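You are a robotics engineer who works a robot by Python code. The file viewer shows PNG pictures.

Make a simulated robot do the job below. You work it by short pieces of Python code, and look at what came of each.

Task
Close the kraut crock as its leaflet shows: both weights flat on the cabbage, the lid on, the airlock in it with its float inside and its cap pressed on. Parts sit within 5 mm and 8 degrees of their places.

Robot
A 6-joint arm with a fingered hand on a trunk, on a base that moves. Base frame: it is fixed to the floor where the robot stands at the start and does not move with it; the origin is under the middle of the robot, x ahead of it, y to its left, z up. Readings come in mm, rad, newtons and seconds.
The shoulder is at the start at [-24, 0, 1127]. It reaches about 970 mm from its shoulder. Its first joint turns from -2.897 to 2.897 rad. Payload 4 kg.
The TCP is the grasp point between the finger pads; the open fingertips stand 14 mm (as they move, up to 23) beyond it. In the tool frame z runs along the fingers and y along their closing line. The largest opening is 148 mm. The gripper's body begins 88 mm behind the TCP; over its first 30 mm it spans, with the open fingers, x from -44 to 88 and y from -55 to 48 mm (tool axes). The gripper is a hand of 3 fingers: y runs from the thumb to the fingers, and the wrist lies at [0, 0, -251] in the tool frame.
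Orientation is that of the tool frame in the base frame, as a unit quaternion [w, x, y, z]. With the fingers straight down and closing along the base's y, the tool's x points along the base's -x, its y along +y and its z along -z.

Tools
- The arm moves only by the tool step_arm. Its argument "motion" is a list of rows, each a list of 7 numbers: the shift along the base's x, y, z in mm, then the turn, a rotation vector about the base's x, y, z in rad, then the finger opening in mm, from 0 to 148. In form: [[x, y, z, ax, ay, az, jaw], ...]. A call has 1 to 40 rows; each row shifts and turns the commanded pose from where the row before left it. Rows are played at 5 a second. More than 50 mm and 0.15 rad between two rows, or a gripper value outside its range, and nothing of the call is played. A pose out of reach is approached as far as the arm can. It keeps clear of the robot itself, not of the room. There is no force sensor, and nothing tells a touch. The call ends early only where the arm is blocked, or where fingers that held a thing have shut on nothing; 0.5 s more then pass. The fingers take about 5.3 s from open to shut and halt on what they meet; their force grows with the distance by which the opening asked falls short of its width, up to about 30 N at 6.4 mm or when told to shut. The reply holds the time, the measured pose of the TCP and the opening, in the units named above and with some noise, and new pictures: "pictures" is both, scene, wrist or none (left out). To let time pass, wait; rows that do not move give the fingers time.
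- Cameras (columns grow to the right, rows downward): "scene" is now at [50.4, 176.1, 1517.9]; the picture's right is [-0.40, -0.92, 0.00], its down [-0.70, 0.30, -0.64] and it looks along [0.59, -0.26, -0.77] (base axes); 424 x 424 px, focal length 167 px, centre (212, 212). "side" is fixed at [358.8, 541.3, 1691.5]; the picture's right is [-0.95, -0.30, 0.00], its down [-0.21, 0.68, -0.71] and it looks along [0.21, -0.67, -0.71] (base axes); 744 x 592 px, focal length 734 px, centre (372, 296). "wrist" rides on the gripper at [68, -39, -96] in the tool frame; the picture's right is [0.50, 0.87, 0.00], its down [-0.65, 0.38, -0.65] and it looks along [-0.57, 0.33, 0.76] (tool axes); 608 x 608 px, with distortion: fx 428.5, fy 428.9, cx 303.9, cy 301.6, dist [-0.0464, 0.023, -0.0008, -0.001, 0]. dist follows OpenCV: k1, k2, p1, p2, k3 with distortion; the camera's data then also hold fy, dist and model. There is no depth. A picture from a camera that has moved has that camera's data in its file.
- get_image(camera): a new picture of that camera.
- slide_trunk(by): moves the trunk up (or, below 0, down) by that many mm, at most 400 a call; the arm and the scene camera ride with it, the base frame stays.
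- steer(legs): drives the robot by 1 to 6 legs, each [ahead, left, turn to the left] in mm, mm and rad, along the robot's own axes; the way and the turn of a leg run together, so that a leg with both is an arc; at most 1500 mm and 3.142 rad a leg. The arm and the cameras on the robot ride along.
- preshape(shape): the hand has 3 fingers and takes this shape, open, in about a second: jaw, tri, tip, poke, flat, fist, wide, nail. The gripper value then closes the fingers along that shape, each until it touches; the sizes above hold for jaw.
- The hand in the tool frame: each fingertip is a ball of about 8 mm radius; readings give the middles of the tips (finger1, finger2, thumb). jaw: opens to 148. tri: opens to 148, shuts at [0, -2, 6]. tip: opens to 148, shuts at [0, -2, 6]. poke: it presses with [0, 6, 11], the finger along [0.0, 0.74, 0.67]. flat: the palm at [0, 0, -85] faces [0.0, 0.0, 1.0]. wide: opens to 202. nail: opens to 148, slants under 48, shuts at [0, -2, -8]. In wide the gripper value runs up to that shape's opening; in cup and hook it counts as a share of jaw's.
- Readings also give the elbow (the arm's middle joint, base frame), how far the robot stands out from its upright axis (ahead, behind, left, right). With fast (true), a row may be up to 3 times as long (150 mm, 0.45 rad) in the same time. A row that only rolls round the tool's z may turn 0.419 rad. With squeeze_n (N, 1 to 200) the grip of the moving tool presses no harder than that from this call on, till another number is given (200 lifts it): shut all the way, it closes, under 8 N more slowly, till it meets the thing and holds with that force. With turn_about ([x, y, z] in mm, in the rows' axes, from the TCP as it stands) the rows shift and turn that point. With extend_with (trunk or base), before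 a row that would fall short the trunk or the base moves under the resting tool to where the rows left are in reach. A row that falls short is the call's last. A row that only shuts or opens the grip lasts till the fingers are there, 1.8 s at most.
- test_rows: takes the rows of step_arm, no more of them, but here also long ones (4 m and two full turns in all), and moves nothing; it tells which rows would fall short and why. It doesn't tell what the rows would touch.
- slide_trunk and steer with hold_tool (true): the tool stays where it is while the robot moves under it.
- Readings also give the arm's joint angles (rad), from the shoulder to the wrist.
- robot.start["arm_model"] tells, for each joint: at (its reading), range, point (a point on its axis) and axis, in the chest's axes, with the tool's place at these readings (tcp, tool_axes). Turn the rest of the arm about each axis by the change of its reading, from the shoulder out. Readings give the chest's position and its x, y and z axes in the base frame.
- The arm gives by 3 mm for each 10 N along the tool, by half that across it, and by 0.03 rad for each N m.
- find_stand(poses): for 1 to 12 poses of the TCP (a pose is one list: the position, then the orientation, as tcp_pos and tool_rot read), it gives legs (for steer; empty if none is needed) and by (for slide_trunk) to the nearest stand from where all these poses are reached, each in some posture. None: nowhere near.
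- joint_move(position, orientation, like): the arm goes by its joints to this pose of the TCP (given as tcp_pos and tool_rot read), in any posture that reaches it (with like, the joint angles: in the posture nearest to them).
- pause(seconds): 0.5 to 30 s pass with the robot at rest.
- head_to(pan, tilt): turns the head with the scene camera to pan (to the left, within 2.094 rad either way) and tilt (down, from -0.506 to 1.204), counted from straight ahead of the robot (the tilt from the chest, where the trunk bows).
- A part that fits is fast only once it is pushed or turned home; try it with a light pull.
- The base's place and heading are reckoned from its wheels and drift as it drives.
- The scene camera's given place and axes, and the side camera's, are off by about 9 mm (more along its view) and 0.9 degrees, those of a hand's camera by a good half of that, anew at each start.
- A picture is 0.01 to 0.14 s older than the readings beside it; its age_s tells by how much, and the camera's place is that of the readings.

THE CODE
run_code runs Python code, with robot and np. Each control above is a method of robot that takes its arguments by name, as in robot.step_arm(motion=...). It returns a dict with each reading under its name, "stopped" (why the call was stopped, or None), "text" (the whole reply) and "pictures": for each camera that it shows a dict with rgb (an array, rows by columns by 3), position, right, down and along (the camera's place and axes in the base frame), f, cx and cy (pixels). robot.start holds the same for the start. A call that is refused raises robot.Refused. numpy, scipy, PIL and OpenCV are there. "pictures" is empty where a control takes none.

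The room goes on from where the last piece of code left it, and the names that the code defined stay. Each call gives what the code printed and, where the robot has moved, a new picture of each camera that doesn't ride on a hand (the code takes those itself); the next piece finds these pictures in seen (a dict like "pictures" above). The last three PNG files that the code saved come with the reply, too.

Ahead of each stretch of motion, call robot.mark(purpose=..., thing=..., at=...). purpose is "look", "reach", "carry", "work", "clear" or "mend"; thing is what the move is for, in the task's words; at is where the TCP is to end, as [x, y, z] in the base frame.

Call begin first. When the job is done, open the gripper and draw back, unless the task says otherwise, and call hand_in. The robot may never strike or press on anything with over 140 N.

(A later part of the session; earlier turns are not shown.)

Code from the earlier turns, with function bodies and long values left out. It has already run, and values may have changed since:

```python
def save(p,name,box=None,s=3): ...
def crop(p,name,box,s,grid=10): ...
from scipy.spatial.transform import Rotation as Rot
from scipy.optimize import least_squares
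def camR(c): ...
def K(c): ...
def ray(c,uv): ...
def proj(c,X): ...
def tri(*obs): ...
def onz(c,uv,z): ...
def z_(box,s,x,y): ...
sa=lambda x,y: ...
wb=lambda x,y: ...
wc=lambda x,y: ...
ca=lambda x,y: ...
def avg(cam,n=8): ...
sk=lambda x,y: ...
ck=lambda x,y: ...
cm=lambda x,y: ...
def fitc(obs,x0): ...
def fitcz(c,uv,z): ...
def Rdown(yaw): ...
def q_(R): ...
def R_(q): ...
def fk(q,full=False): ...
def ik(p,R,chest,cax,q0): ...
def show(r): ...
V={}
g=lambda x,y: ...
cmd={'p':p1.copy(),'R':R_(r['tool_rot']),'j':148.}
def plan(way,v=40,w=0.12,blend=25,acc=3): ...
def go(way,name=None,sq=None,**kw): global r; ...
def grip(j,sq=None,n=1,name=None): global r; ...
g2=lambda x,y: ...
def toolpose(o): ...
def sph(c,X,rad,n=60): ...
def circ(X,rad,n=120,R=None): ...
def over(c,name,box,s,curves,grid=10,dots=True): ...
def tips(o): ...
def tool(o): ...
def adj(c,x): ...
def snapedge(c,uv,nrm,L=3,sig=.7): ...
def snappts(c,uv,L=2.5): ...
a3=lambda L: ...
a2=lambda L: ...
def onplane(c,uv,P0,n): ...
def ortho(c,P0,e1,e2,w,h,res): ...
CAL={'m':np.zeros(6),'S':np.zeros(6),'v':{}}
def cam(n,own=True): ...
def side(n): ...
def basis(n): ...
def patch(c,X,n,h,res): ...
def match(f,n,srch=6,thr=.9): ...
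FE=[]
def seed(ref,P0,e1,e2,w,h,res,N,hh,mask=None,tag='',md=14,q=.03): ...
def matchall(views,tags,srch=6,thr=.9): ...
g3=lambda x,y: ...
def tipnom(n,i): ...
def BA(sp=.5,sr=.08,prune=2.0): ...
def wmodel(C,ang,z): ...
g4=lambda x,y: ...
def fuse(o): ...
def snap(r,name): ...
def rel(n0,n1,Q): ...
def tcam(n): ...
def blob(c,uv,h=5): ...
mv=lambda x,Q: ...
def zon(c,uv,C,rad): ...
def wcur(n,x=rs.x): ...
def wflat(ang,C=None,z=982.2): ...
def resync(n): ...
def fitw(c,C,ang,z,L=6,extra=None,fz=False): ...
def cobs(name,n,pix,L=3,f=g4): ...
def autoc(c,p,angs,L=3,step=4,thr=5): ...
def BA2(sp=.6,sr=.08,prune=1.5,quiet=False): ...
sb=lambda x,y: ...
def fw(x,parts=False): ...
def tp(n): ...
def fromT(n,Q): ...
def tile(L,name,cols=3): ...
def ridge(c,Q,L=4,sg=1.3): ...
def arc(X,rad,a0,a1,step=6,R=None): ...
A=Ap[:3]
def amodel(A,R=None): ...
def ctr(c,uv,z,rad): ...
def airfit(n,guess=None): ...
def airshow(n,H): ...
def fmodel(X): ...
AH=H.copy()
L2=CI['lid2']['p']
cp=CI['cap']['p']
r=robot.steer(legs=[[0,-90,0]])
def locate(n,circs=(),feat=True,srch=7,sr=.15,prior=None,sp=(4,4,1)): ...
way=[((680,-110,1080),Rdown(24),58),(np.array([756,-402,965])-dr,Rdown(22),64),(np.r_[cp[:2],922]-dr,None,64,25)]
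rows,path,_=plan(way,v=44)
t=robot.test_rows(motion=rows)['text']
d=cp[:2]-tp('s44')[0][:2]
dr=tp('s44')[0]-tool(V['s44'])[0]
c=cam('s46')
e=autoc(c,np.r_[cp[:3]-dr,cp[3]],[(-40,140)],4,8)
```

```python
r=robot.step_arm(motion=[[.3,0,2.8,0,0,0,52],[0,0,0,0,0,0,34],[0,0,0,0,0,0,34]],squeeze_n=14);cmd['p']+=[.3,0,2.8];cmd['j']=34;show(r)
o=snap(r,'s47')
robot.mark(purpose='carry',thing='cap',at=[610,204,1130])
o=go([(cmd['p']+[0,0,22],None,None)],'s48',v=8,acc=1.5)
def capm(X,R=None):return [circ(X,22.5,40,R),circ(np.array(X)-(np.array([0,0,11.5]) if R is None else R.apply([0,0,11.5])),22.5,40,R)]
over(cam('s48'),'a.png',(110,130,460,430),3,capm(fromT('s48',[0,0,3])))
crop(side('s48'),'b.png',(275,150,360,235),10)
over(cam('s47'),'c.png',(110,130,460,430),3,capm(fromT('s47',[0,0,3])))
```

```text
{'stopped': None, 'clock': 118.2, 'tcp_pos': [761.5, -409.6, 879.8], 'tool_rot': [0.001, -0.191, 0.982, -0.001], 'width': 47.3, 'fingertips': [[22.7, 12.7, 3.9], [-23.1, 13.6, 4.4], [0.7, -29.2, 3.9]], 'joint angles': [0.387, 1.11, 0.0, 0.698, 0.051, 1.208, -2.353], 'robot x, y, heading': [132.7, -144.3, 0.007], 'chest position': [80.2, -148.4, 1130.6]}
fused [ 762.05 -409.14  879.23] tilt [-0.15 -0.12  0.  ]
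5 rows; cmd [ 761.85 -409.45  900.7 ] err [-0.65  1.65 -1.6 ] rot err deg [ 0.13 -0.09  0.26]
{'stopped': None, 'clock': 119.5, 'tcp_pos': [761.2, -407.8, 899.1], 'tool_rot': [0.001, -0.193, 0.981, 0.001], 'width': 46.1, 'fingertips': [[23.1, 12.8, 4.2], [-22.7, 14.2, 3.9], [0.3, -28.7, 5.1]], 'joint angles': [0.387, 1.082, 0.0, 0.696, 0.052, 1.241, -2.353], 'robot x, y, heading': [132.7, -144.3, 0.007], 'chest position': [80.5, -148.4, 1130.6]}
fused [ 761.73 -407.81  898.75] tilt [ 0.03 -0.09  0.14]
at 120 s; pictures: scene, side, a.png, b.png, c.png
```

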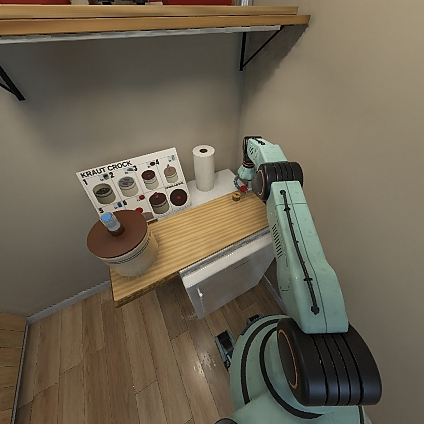

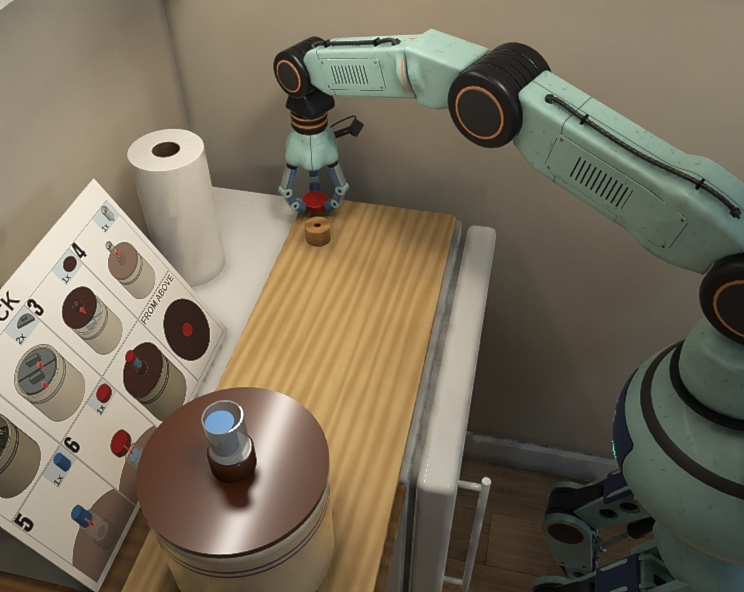

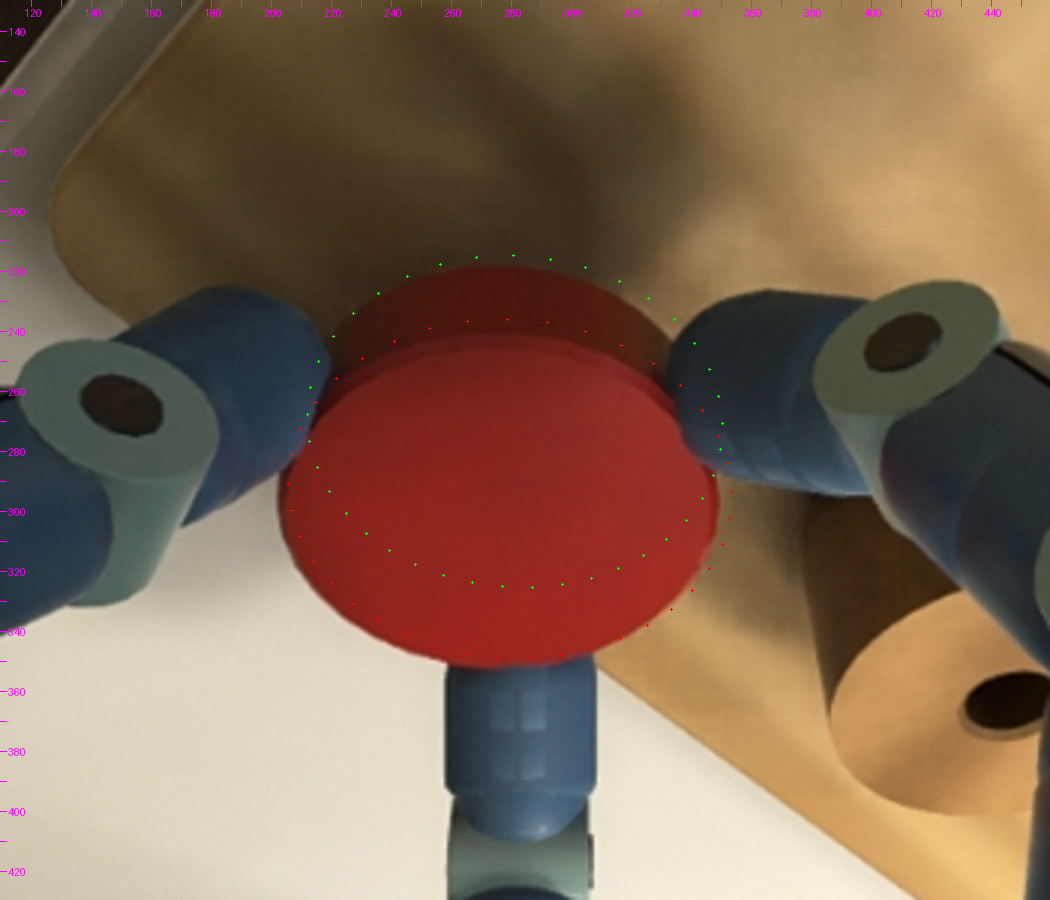

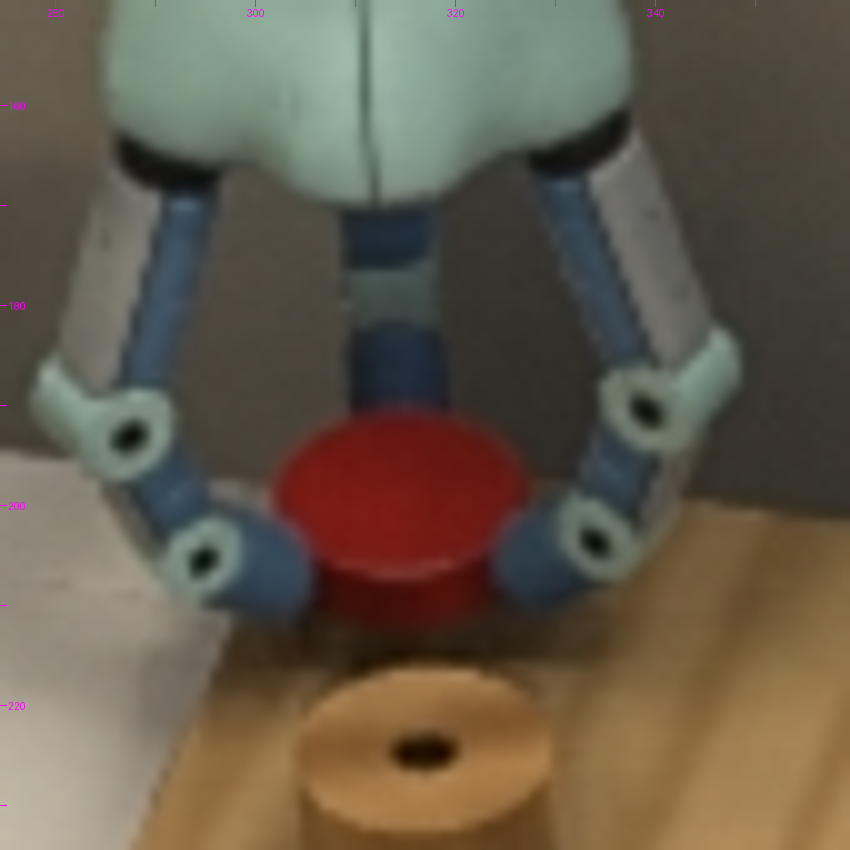

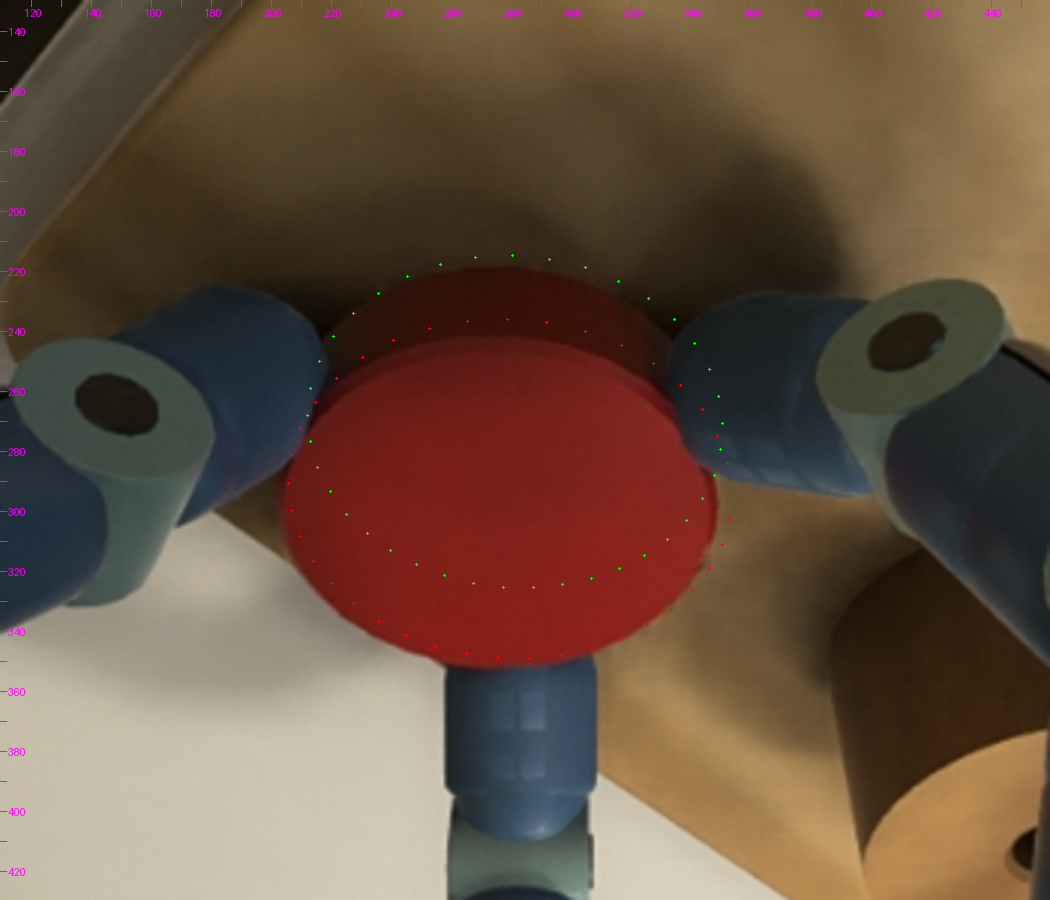

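```python
way=[((756,-402,945),None,None,25),((635,70,1164),Rdown(25),None),((610,202.2,1162),None,None),((610,202.2,1149),None,None,10)]
rows,path,_=plan(way,v=40);print(path[-9:]);t=robot.test_rows(motion=rows)['text'];print(t)
if t.startswith('every'):
    o=go(way,'s49',v=40);n='s49'
    locate(n,prior=np.array([1.3,-3.8,0]))
    g0=fromT(n,[-1,0,3])
    over(cam(n),'a.png',(0,0,608,608),1.8,capm(g0)+[circ(AH[:3],18.5,40),circ(AH[:3]-[0,0,52.3],19.2,40),circ(L2[:3],L2[3])])
    over(side(n),'b.png',(165,350,285,480),8,capm(g0)+[circ(AH[:3],18.5,40)])
```

```text
[[ 650.87    8.09 1135.27]
 [ 642.     43.9  1149.68]
 [ 633.63   80.91 1158.9 ]
 [ 625.76  119.14 1162.89]
 [ 618.59  156.8  1162.29]
 [ 613.46  183.89 1158.84]
 [ 610.63  198.89 1154.61]
 [ 610.    202.2  1150.66]
 [ 610.    202.2  1149.  ]]
every row is in reach
fingertips at the last pose, as now bent (base frame): [[583.0, 206.0, 1142.0], [625.0, 226.0, 1143.0], [622.0, 177.0, 1142.0]]
23 rows; cmd [ 610.   202.2 1149. ] err [ 0.1  1.6 -1.5] rot err deg [ 0.05 -0.22  0.07]
{'stopped': None, 'clock': 124.4, 'tcp_pos': [610.1, 203.8, 1147.5], 'tool_rot': [0.002, -0.217, 0.976, 0.0], 'width': 46.4, 'fingertips': [[23.7, 13.4, 4.0], [-24.6, 14.0, 4.0], [0.3, -28.7, 5.1]], 'joint angles': [-0.646, 0.569, 0.0, 0.998, -0.08, 1.466, -1.353], 'robot x, y, heading': [132.7, -144.3, 0.007], 'chest position': [80.7, -148.3, 1130.6]}
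fused [ 609.09  203.4  1147.69] tilt [ 0.07 -0.22  0.01]
s49 7 feats; shift [ 2.1  -3.   -0.46] rot [ 0.04  0.06 -0.06] rms 0.33 TCP true [ 611.16  200.41 1147.22]
at 124 s; pictures: scene, side, a.png, b.png
```

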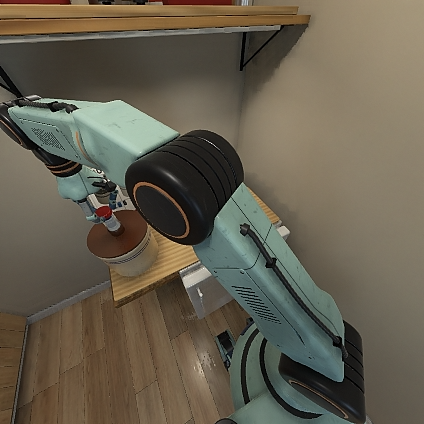

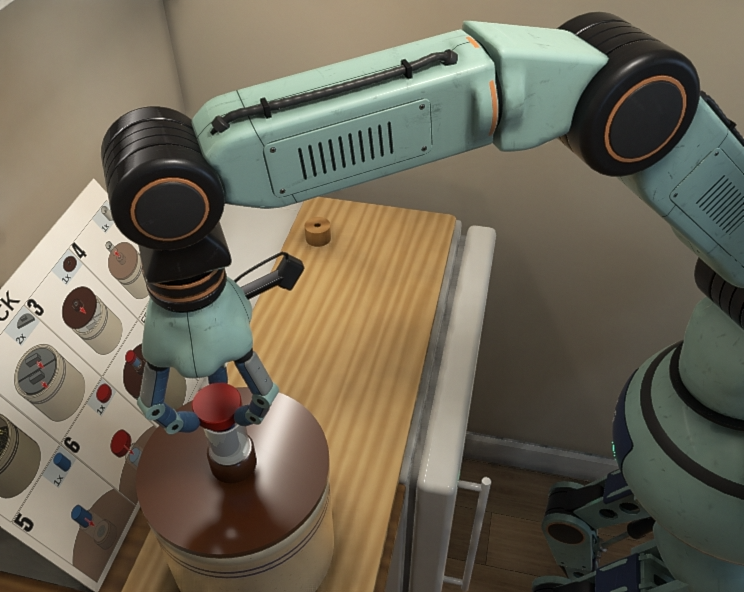

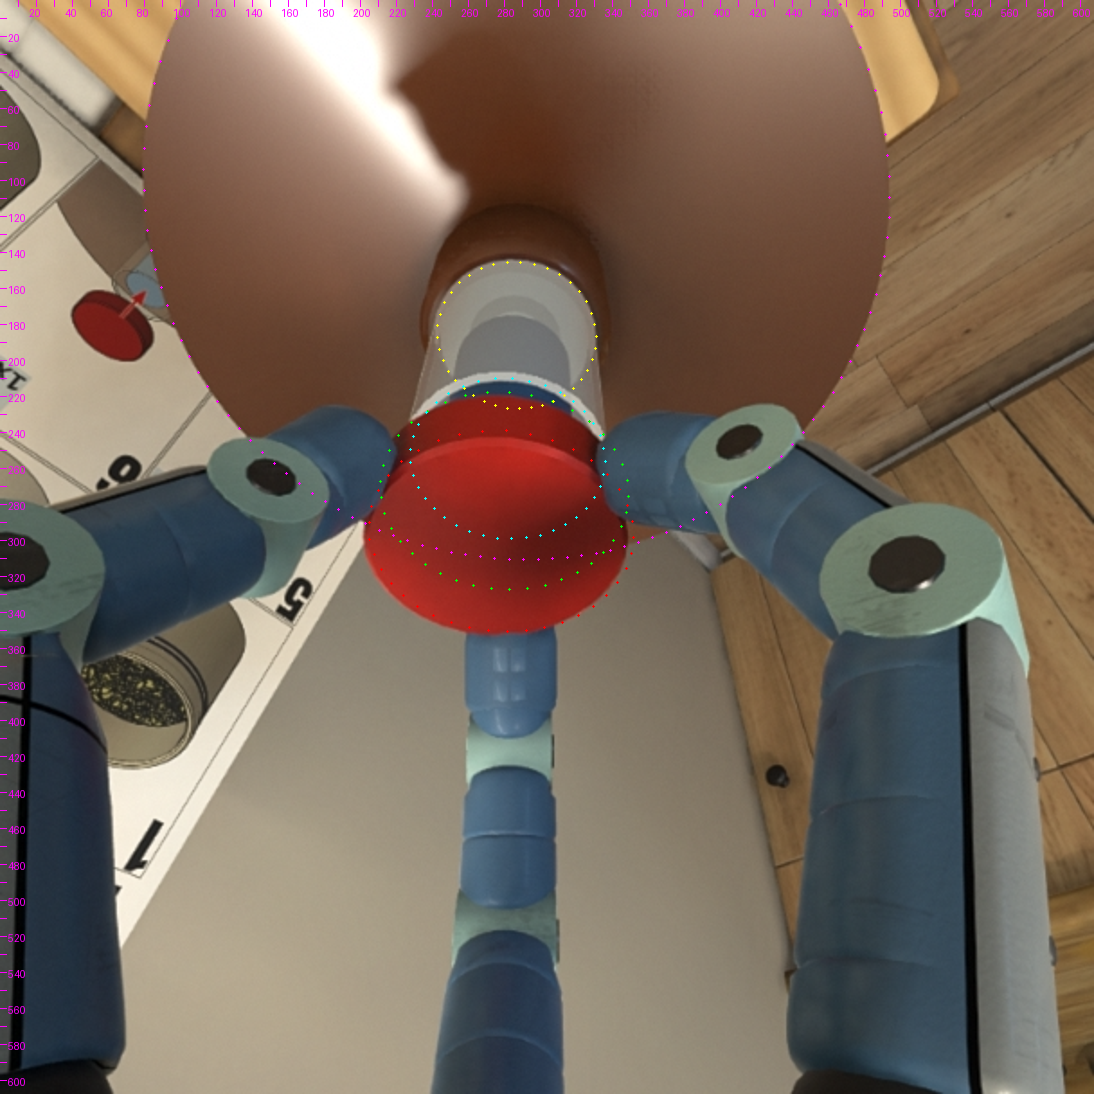

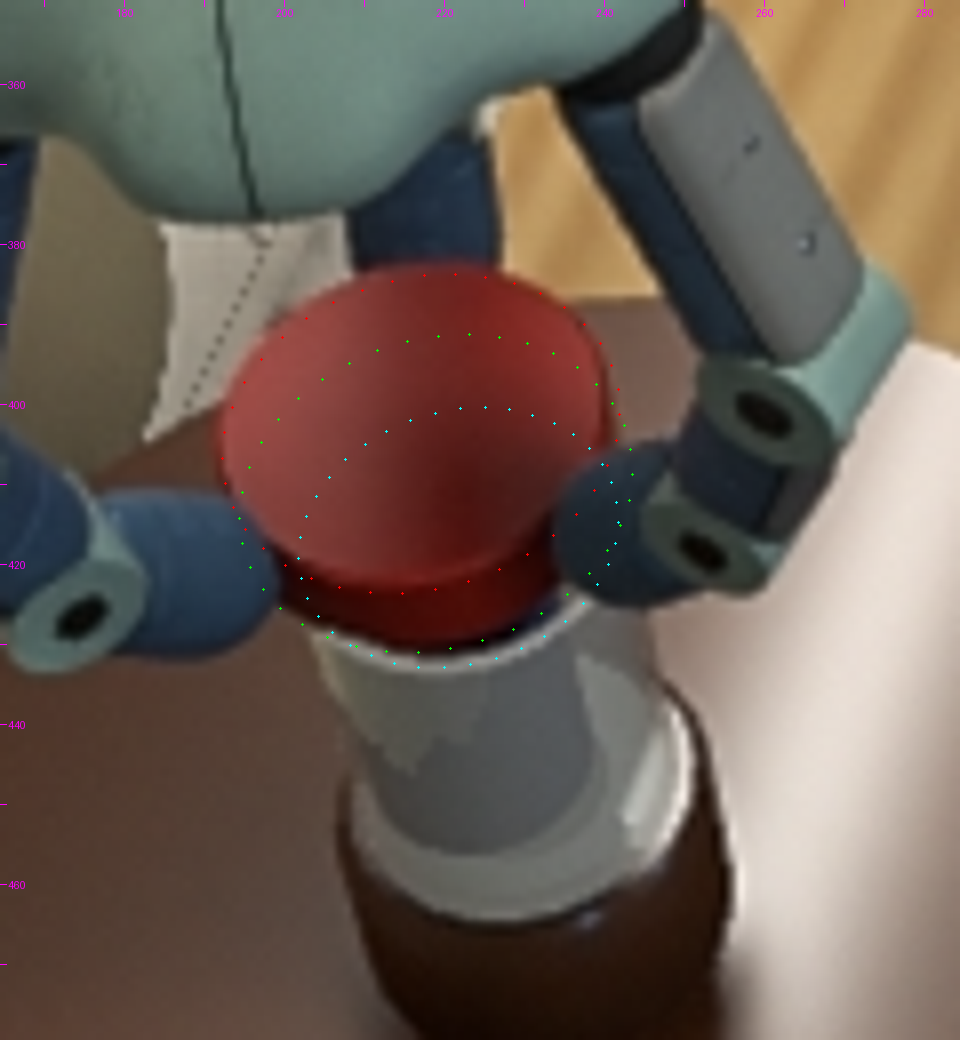

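```python
AH=np.array([611.17,200.0,1123.1,18.48]);AB=np.r_[AH[:2],AH[2]-52.3,19.25]
def locair(n,prior,rim=True):
    CAL['v'][n]=np.r_[camR(cam(n,False)).T@prior,0,0,0]
    for L_ in(4,2):
        c=cam(n);cc=[(L2,autoc(c,L2,[(-65,-15),(115,170)],L_,6)),(AB,autoc(c,AB,[(175,295)],L_,8))]
        if rim:cc.append((AH,ridge(c,arc(AH[:3],18.48,180,290,6),L_,1.8)))
        pv=camR(c)@CAL['v'][n][:3];locate(n,cc,True,4,prior=pv,sp=(3,3,1))
def capfit(n,g0,wa=([(-20,130)],[(195,275)]),sa_=([(-130,10)],[(85,175)]),tilt=True):
    c=cam(n);cs=side(n);x=np.r_[g0,0,0,22.4,11.5]
    def pose(x):R=Rot.from_rotvec(np.radians([x[3],x[4],0]));return x[:3],R
    for Lw,Ls in((6,2.5),(3,1.5),(2,1.2)):
        X,R=pose(x);obs=[]
        for cc,an,L_ in((c,wa,Lw),(cs,sa_,Ls)):
            for k in(0,1):
                for a0,a1 in an[k]:
                    u=proj(cc,arc(X-k*R.apply([0,0,x[6]]),x[5],a0,a1,6,R));t=np.gradient(u,axis=0);t/=np.linalg.norm(t,axis=1)[:,None]
                    if '_red' not in cc:
                        I=cc['rgb'].astype(float);cc['_red']={'rgb':np.repeat((255*np.clip((I[...,0]-I[...,1:].max(2))/(I[...,0]+8),-.0,.6))[...,None],3,2)}
                    e,st=snapedge(cc,u,np.c_[-t[:,1],t[:,0]],L_);obs.append((cc,k,e[np.linalg.norm(e-u,axis=1)<L_-.15]))
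        def f(x):
            X,R=pose(x);nn=R.apply([0,0,1]);o=[]
            for cc,k,e in obs:
                if len(e)==0:continue
                C=X-k*nn*x[6];Q=onplane(cc,e,C,nn);o.append(np.linalg.norm(Q-C,axis=1)-x[5]-.15*k)
            return np.r_[np.concatenate(o),x[3:5]*(.08 if tilt else 10),(x[5]-22.35)*1,(x[6]-11.5)*.5]
        s=least_squares(f,x,loss='cauchy',f_scale=.2);x=s.x
    print('cap',x,'med',np.median(abs(s.fun)).round(2),'rel to airlock top',x[:3]-AH[:3]);X,R=pose(x)
    over(c,'a.png',(150,100,420,370),4,capm(X,R)+[circ(AH[:3],18.5,40),circ(AB[:3],19.25,40)])
    over(cs,'b.png',(175,370,275,480),9,capm(X,R)+[circ(AH[:3],18.5,40),circ(AB[:3],19.25,40)])
    return x
locair('s49',np.array([2.1,-3,-.4]));cx=capfit('s49',fromT('s49',[-1.5,-.7,2.5]))
```

```text
s49 6 feats; shift [ 1.85 -2.22 -0.7 ] rot [-0.02  0.   -0.14] rms 0.43 TCP true [ 611.1   201.01 1146.96]
s49 7 feats; shift [ 1.87 -2.22 -0.72] rot [-0.02 -0.   -0.13] rms 0.41 TCP true [ 611.11  201.02 1146.94]
cap [ 612.51  201.07 1145.36   -3.15   -1.81   22.39   11.73] med 0.15 rel to airlock top [ 1.34  1.07 22.26]
at 124 s; pictures: a.png, b.png
```

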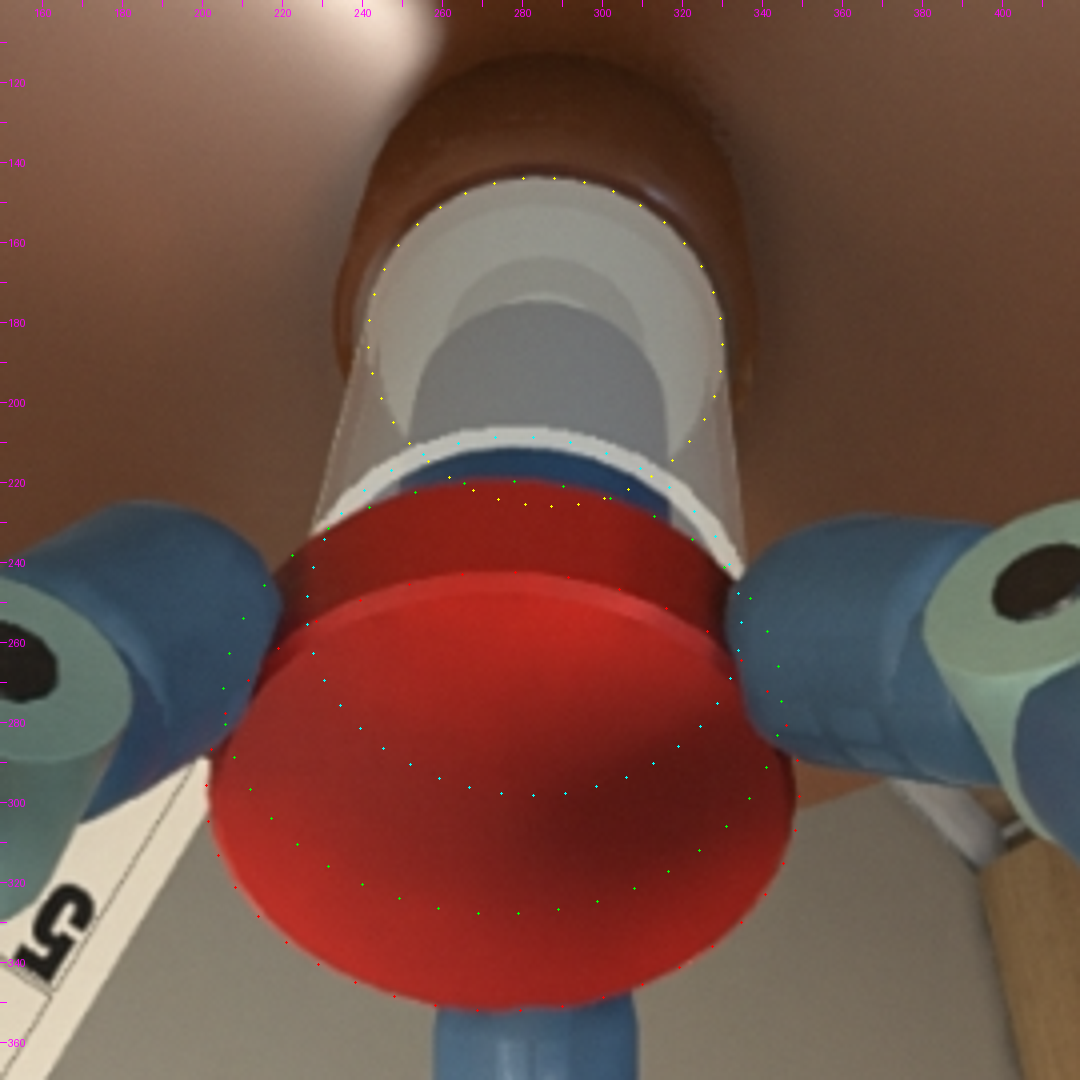

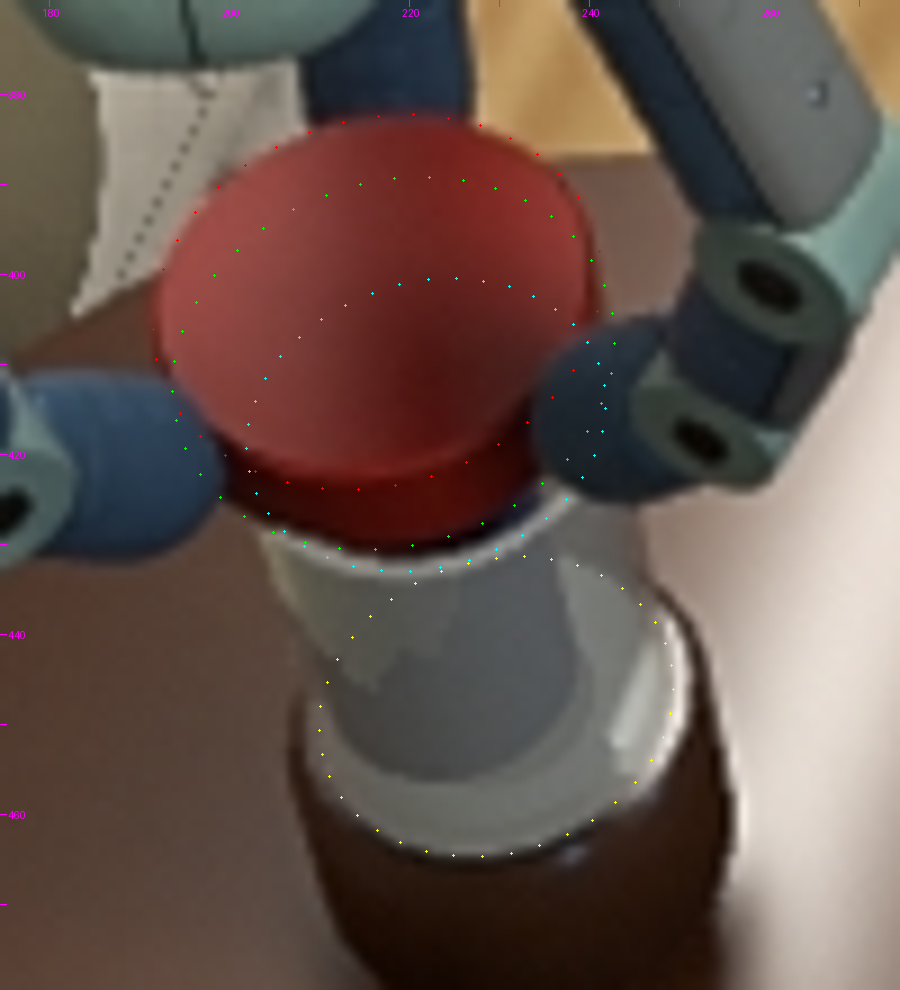

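```python
cx=capfit('s49',cx[:3],wa=([(-20,130)],[(195,275)]),tilt=False)
for n in('s47','s48','s49'):
    c=V[n]['wrist'];print(n,snapedge(c,np.array([[276,219.],[276,352],[202,297],[348,299]]),np.array([[0,1.],[0,1],[1,0],[1,0]]),4)[0].ravel())
```

```text
cap [ 613.03  200.32 1145.15   -0.     -0.     22.44   11.49] med 0.17 rel to airlock top [ 1.86  0.32 22.05]
s47 [276.   218.5  276.   352.12 204.   297.   348.75 299.  ]
s48 [276.   218.25 276.   352.12 201.88 297.   349.25 299.  ]
s49 [276.   219.25 276.   352.12 201.38 297.   348.5  299.  ]
at 124 s; pictures: a.png, b.png
```

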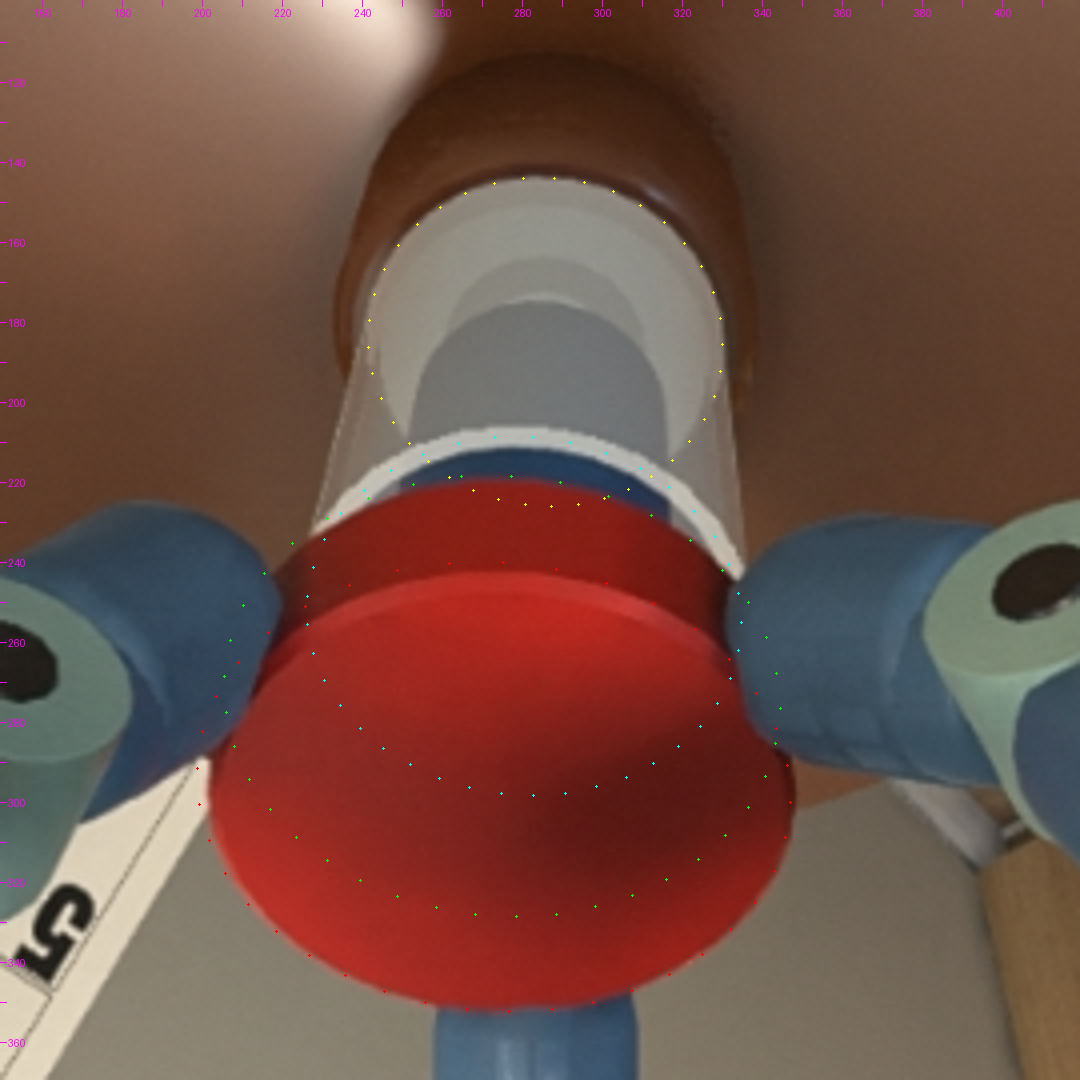

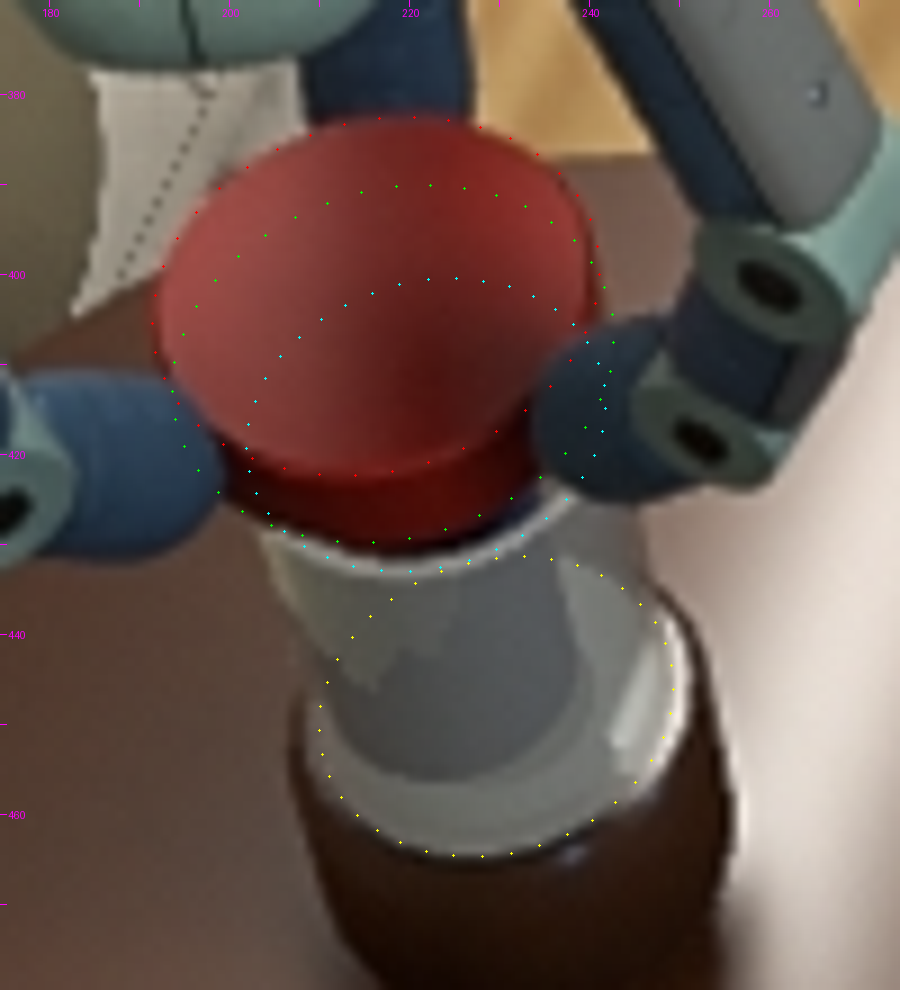

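```python
pr=camR(cam('s49'))@CAL['v']['s49'][:3];cT=tp('s49')[1].inv().apply(cx[:3]-tp('s49')[0])
o=go([(cmd['p']+[-1.6,-.6,-7.5],None,None)],'s50',v=3.5,acc=1)
locair('s50',pr);cx=capfit('s50',fromT('s50',cT),wa=([(-40,150)],[(195,275)]),tilt=False)
```

```text
4 rows; cmd [ 608.4  201.6 1141.5] err [ 1.1  1.8 -1.5] rot err deg [ 0.07 -0.34  0.07]
{'stopped': None, 'clock': 125.7, 'tcp_pos': [609.5, 203.4, 1140.0], 'tool_rot': [0.003, -0.217, 0.976, 0.0], 'width': 46.4, 'fingertips': [[23.7, 13.4, 4.0], [-24.6, 14.0, 4.0], [0.3, -28.7, 5.1]], 'joint angles': [-0.644, 0.564, 0.0, 1.03, -0.08, 1.44, -1.351], 'robot x, y, heading': [132.7, -144.3, 0.007], 'chest position': [80.6, -148.5, 1130.6]}
fused [ 609.6   203.   1139.65] tilt [ 0.09 -0.28 -0.01]
Traceback (most recent call last):
  File "code74", line 4, in <module>
    locair('s50',pr);cx=capfit('s50',fromT('s50',cT),wa=([(-40,150)],[(195,275)]),tilt=False)
    ~~~~~~^^^^^^^^^^
  File "code72", line 8, in locair
    pv=camR(c)@CAL['v'][n][:3];locate(n,cc,True,4,prior=pv,sp=(3,3,1))
                               ~~~~~~^^^^^^^^^^^^^^^^^^^^^^^^^^^^^^^^^
  File "code67", line 17, in locate
    s=least_squares(fn,CAL['v'].get(n,np.zeros(6)),loss='soft_l1',f_scale=2);CAL['v'][n]=s.x
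  File "code67", line 15, in fn
    Q=onz(c,uv,p[2]);o.append((np.linalg.norm(Q[:,:2]-p[:2],axis=1)-p[3])*c['f']/np.linalg.norm(Q-c['position'],axis=1)/.8)
                                              ~^^^^^^
IndexError: too many indices for array: array is 1-dimensional, but 2 were indexed
at 126 s; pictures: scene, side
```

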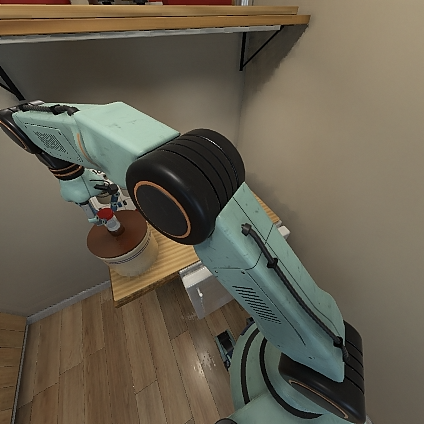

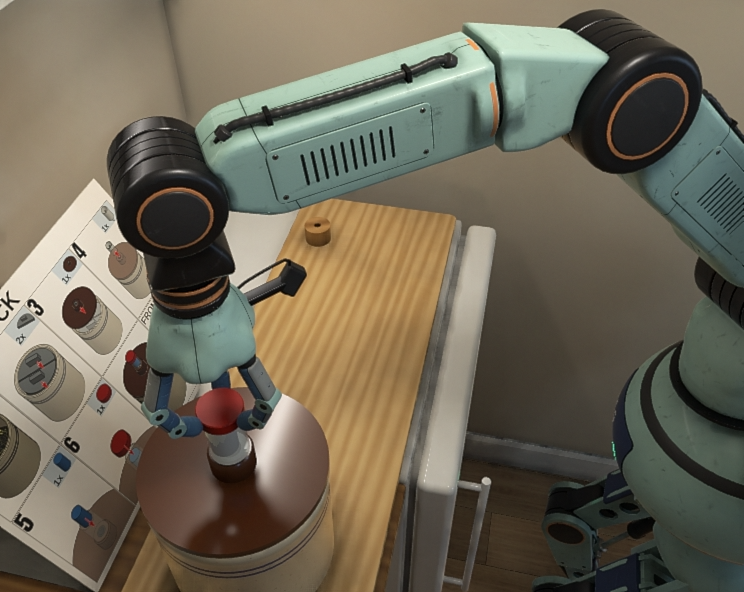

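```python
locair('s50',pr,False);cx=capfit('s50',fromT('s50',cT),wa=([(-40,150)],[(195,275)]),tilt=False);print(fromT('s50',cT)-AH[:3])
```

```text
s50 7 feats; shift [ 0.6  -2.62 -0.35] rot [ 0.02  0.09 -0.11] rms 0.54 TCP true [ 610.18  200.31 1139.24]
s50 7 feats; shift [ 0.43 -2.59 -0.29] rot [ 0.    0.06 -0.09] rms 0.39 TCP true [ 610.03  200.32 1139.29]
cap [ 611.8   199.76 1137.56   -0.01   -0.     22.37   11.47] med 0.16 rel to airlock top [ 0.63 -0.24 14.46]
[ 0.78 -0.39 14.4 ]
at 126 s; pictures: a.png, b.png
```

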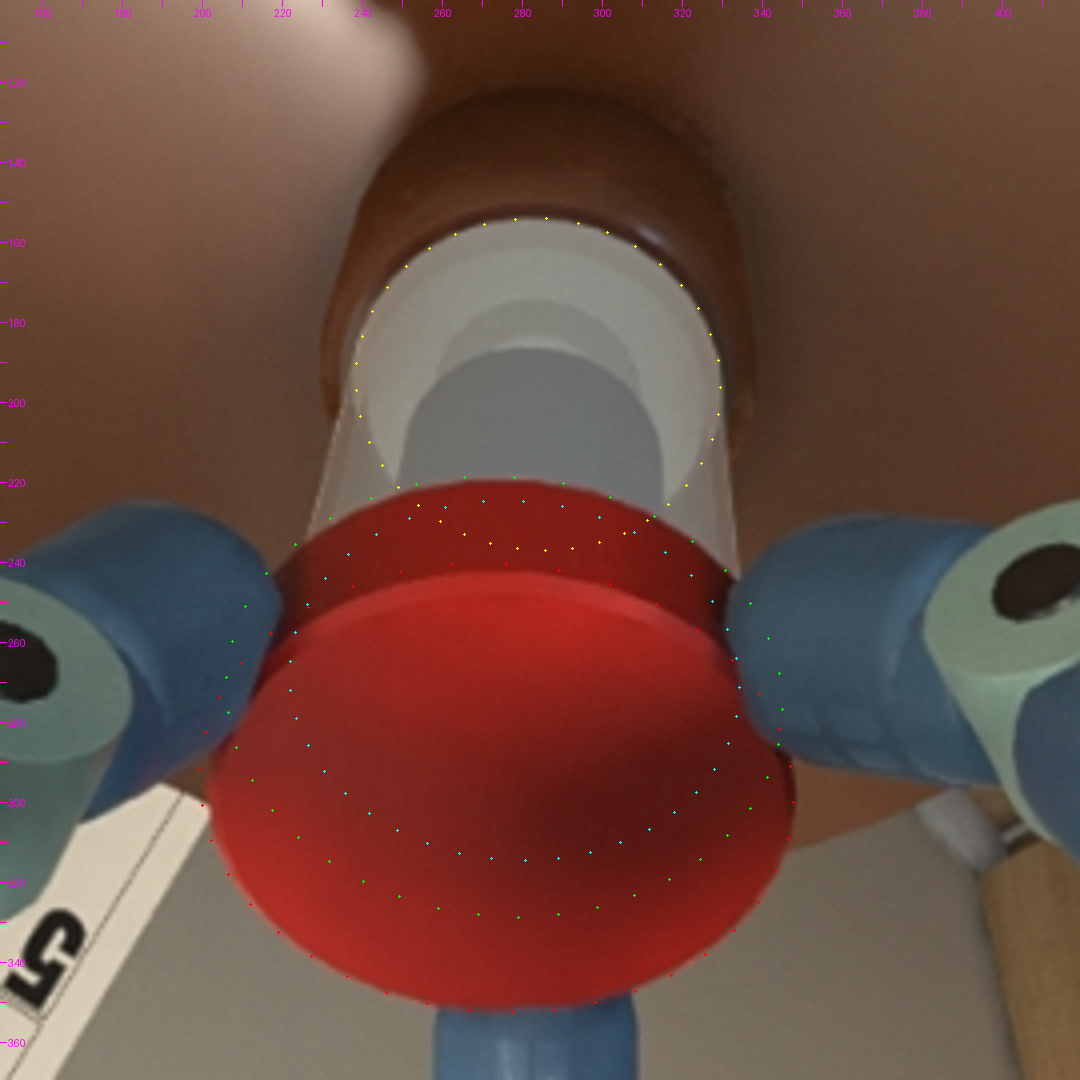

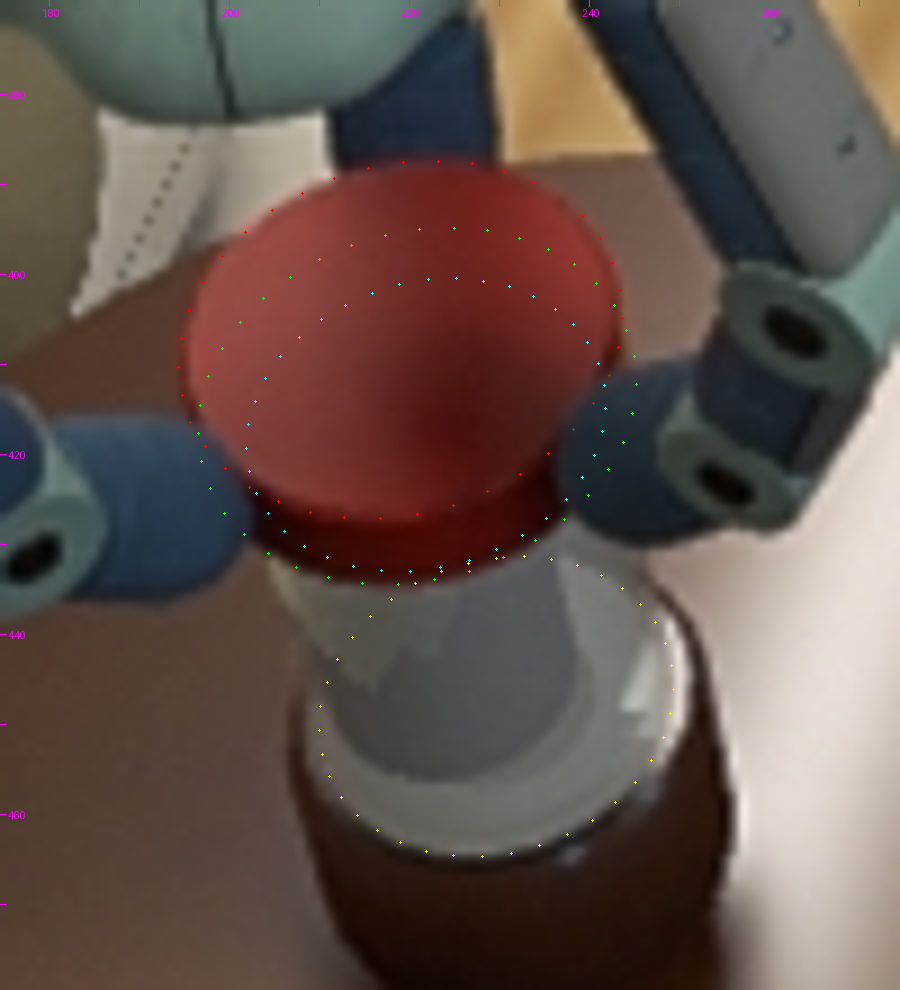

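```python
robot.mark(purpose='work',thing='cap',at=[609.3,203,1126])
pr=np.array([1.2,-2.6,-.4])
o=go([(cmd['p']+[-.3,0,-13],None,None)],'s51',v=2.5,acc=1)
locair('s51',pr,False);cx=capfit('s51',fromT('s51',cT),wa=([(-40,150)],[(195,275)]),tilt=False);print(fromT('s51',cT)-AH[:3])
```

```text
7 rows; cmd [ 608.1  201.6 1128.5] err [-0.3  0.6 -0.5] rot err deg [ 0.07 -0.34  0.07]
{'stopped': None, 'clock': 127.5, 'tcp_pos': [607.8, 202.2, 1128.0], 'tool_rot': [0.003, -0.217, 0.976, 0.0], 'width': 46.4, 'fingertips': [[22.1, 12.6, 4.3], [-24.6, 14.0, 4.0], [0.3, -28.7, 5.1]], 'joint angles': [-0.644, 0.56, 0.0, 1.066, -0.08, 1.403, -1.349], 'robot x, y, heading': [132.7, -144.3, 0.007], 'chest position': [80.5, -148.4, 1130.6]}
fused [ 608.46  202.46 1127.57] tilt [ 0.1  -0.28  0.04]
s51 6 feats; shift [ 0.15 -2.01  0.22] rot [-0.09 -0.   -0.12] rms 0.57 TCP true [ 608.75  200.19 1127.69]
s51 6 feats; shift [ 0.13 -2.    0.23] rot [-0.09 -0.01 -0.11] rms 0.54 TCP true [ 608.73  200.2  1127.7 ]
cap [ 610.54  199.74 1127.64    0.     -0.     22.26   11.47] med 0.08 rel to airlock top [-0.63 -0.26  4.54]
[-0.52 -0.5   2.81]
at 127 s; pictures: scene, side, a.png, b.png
```

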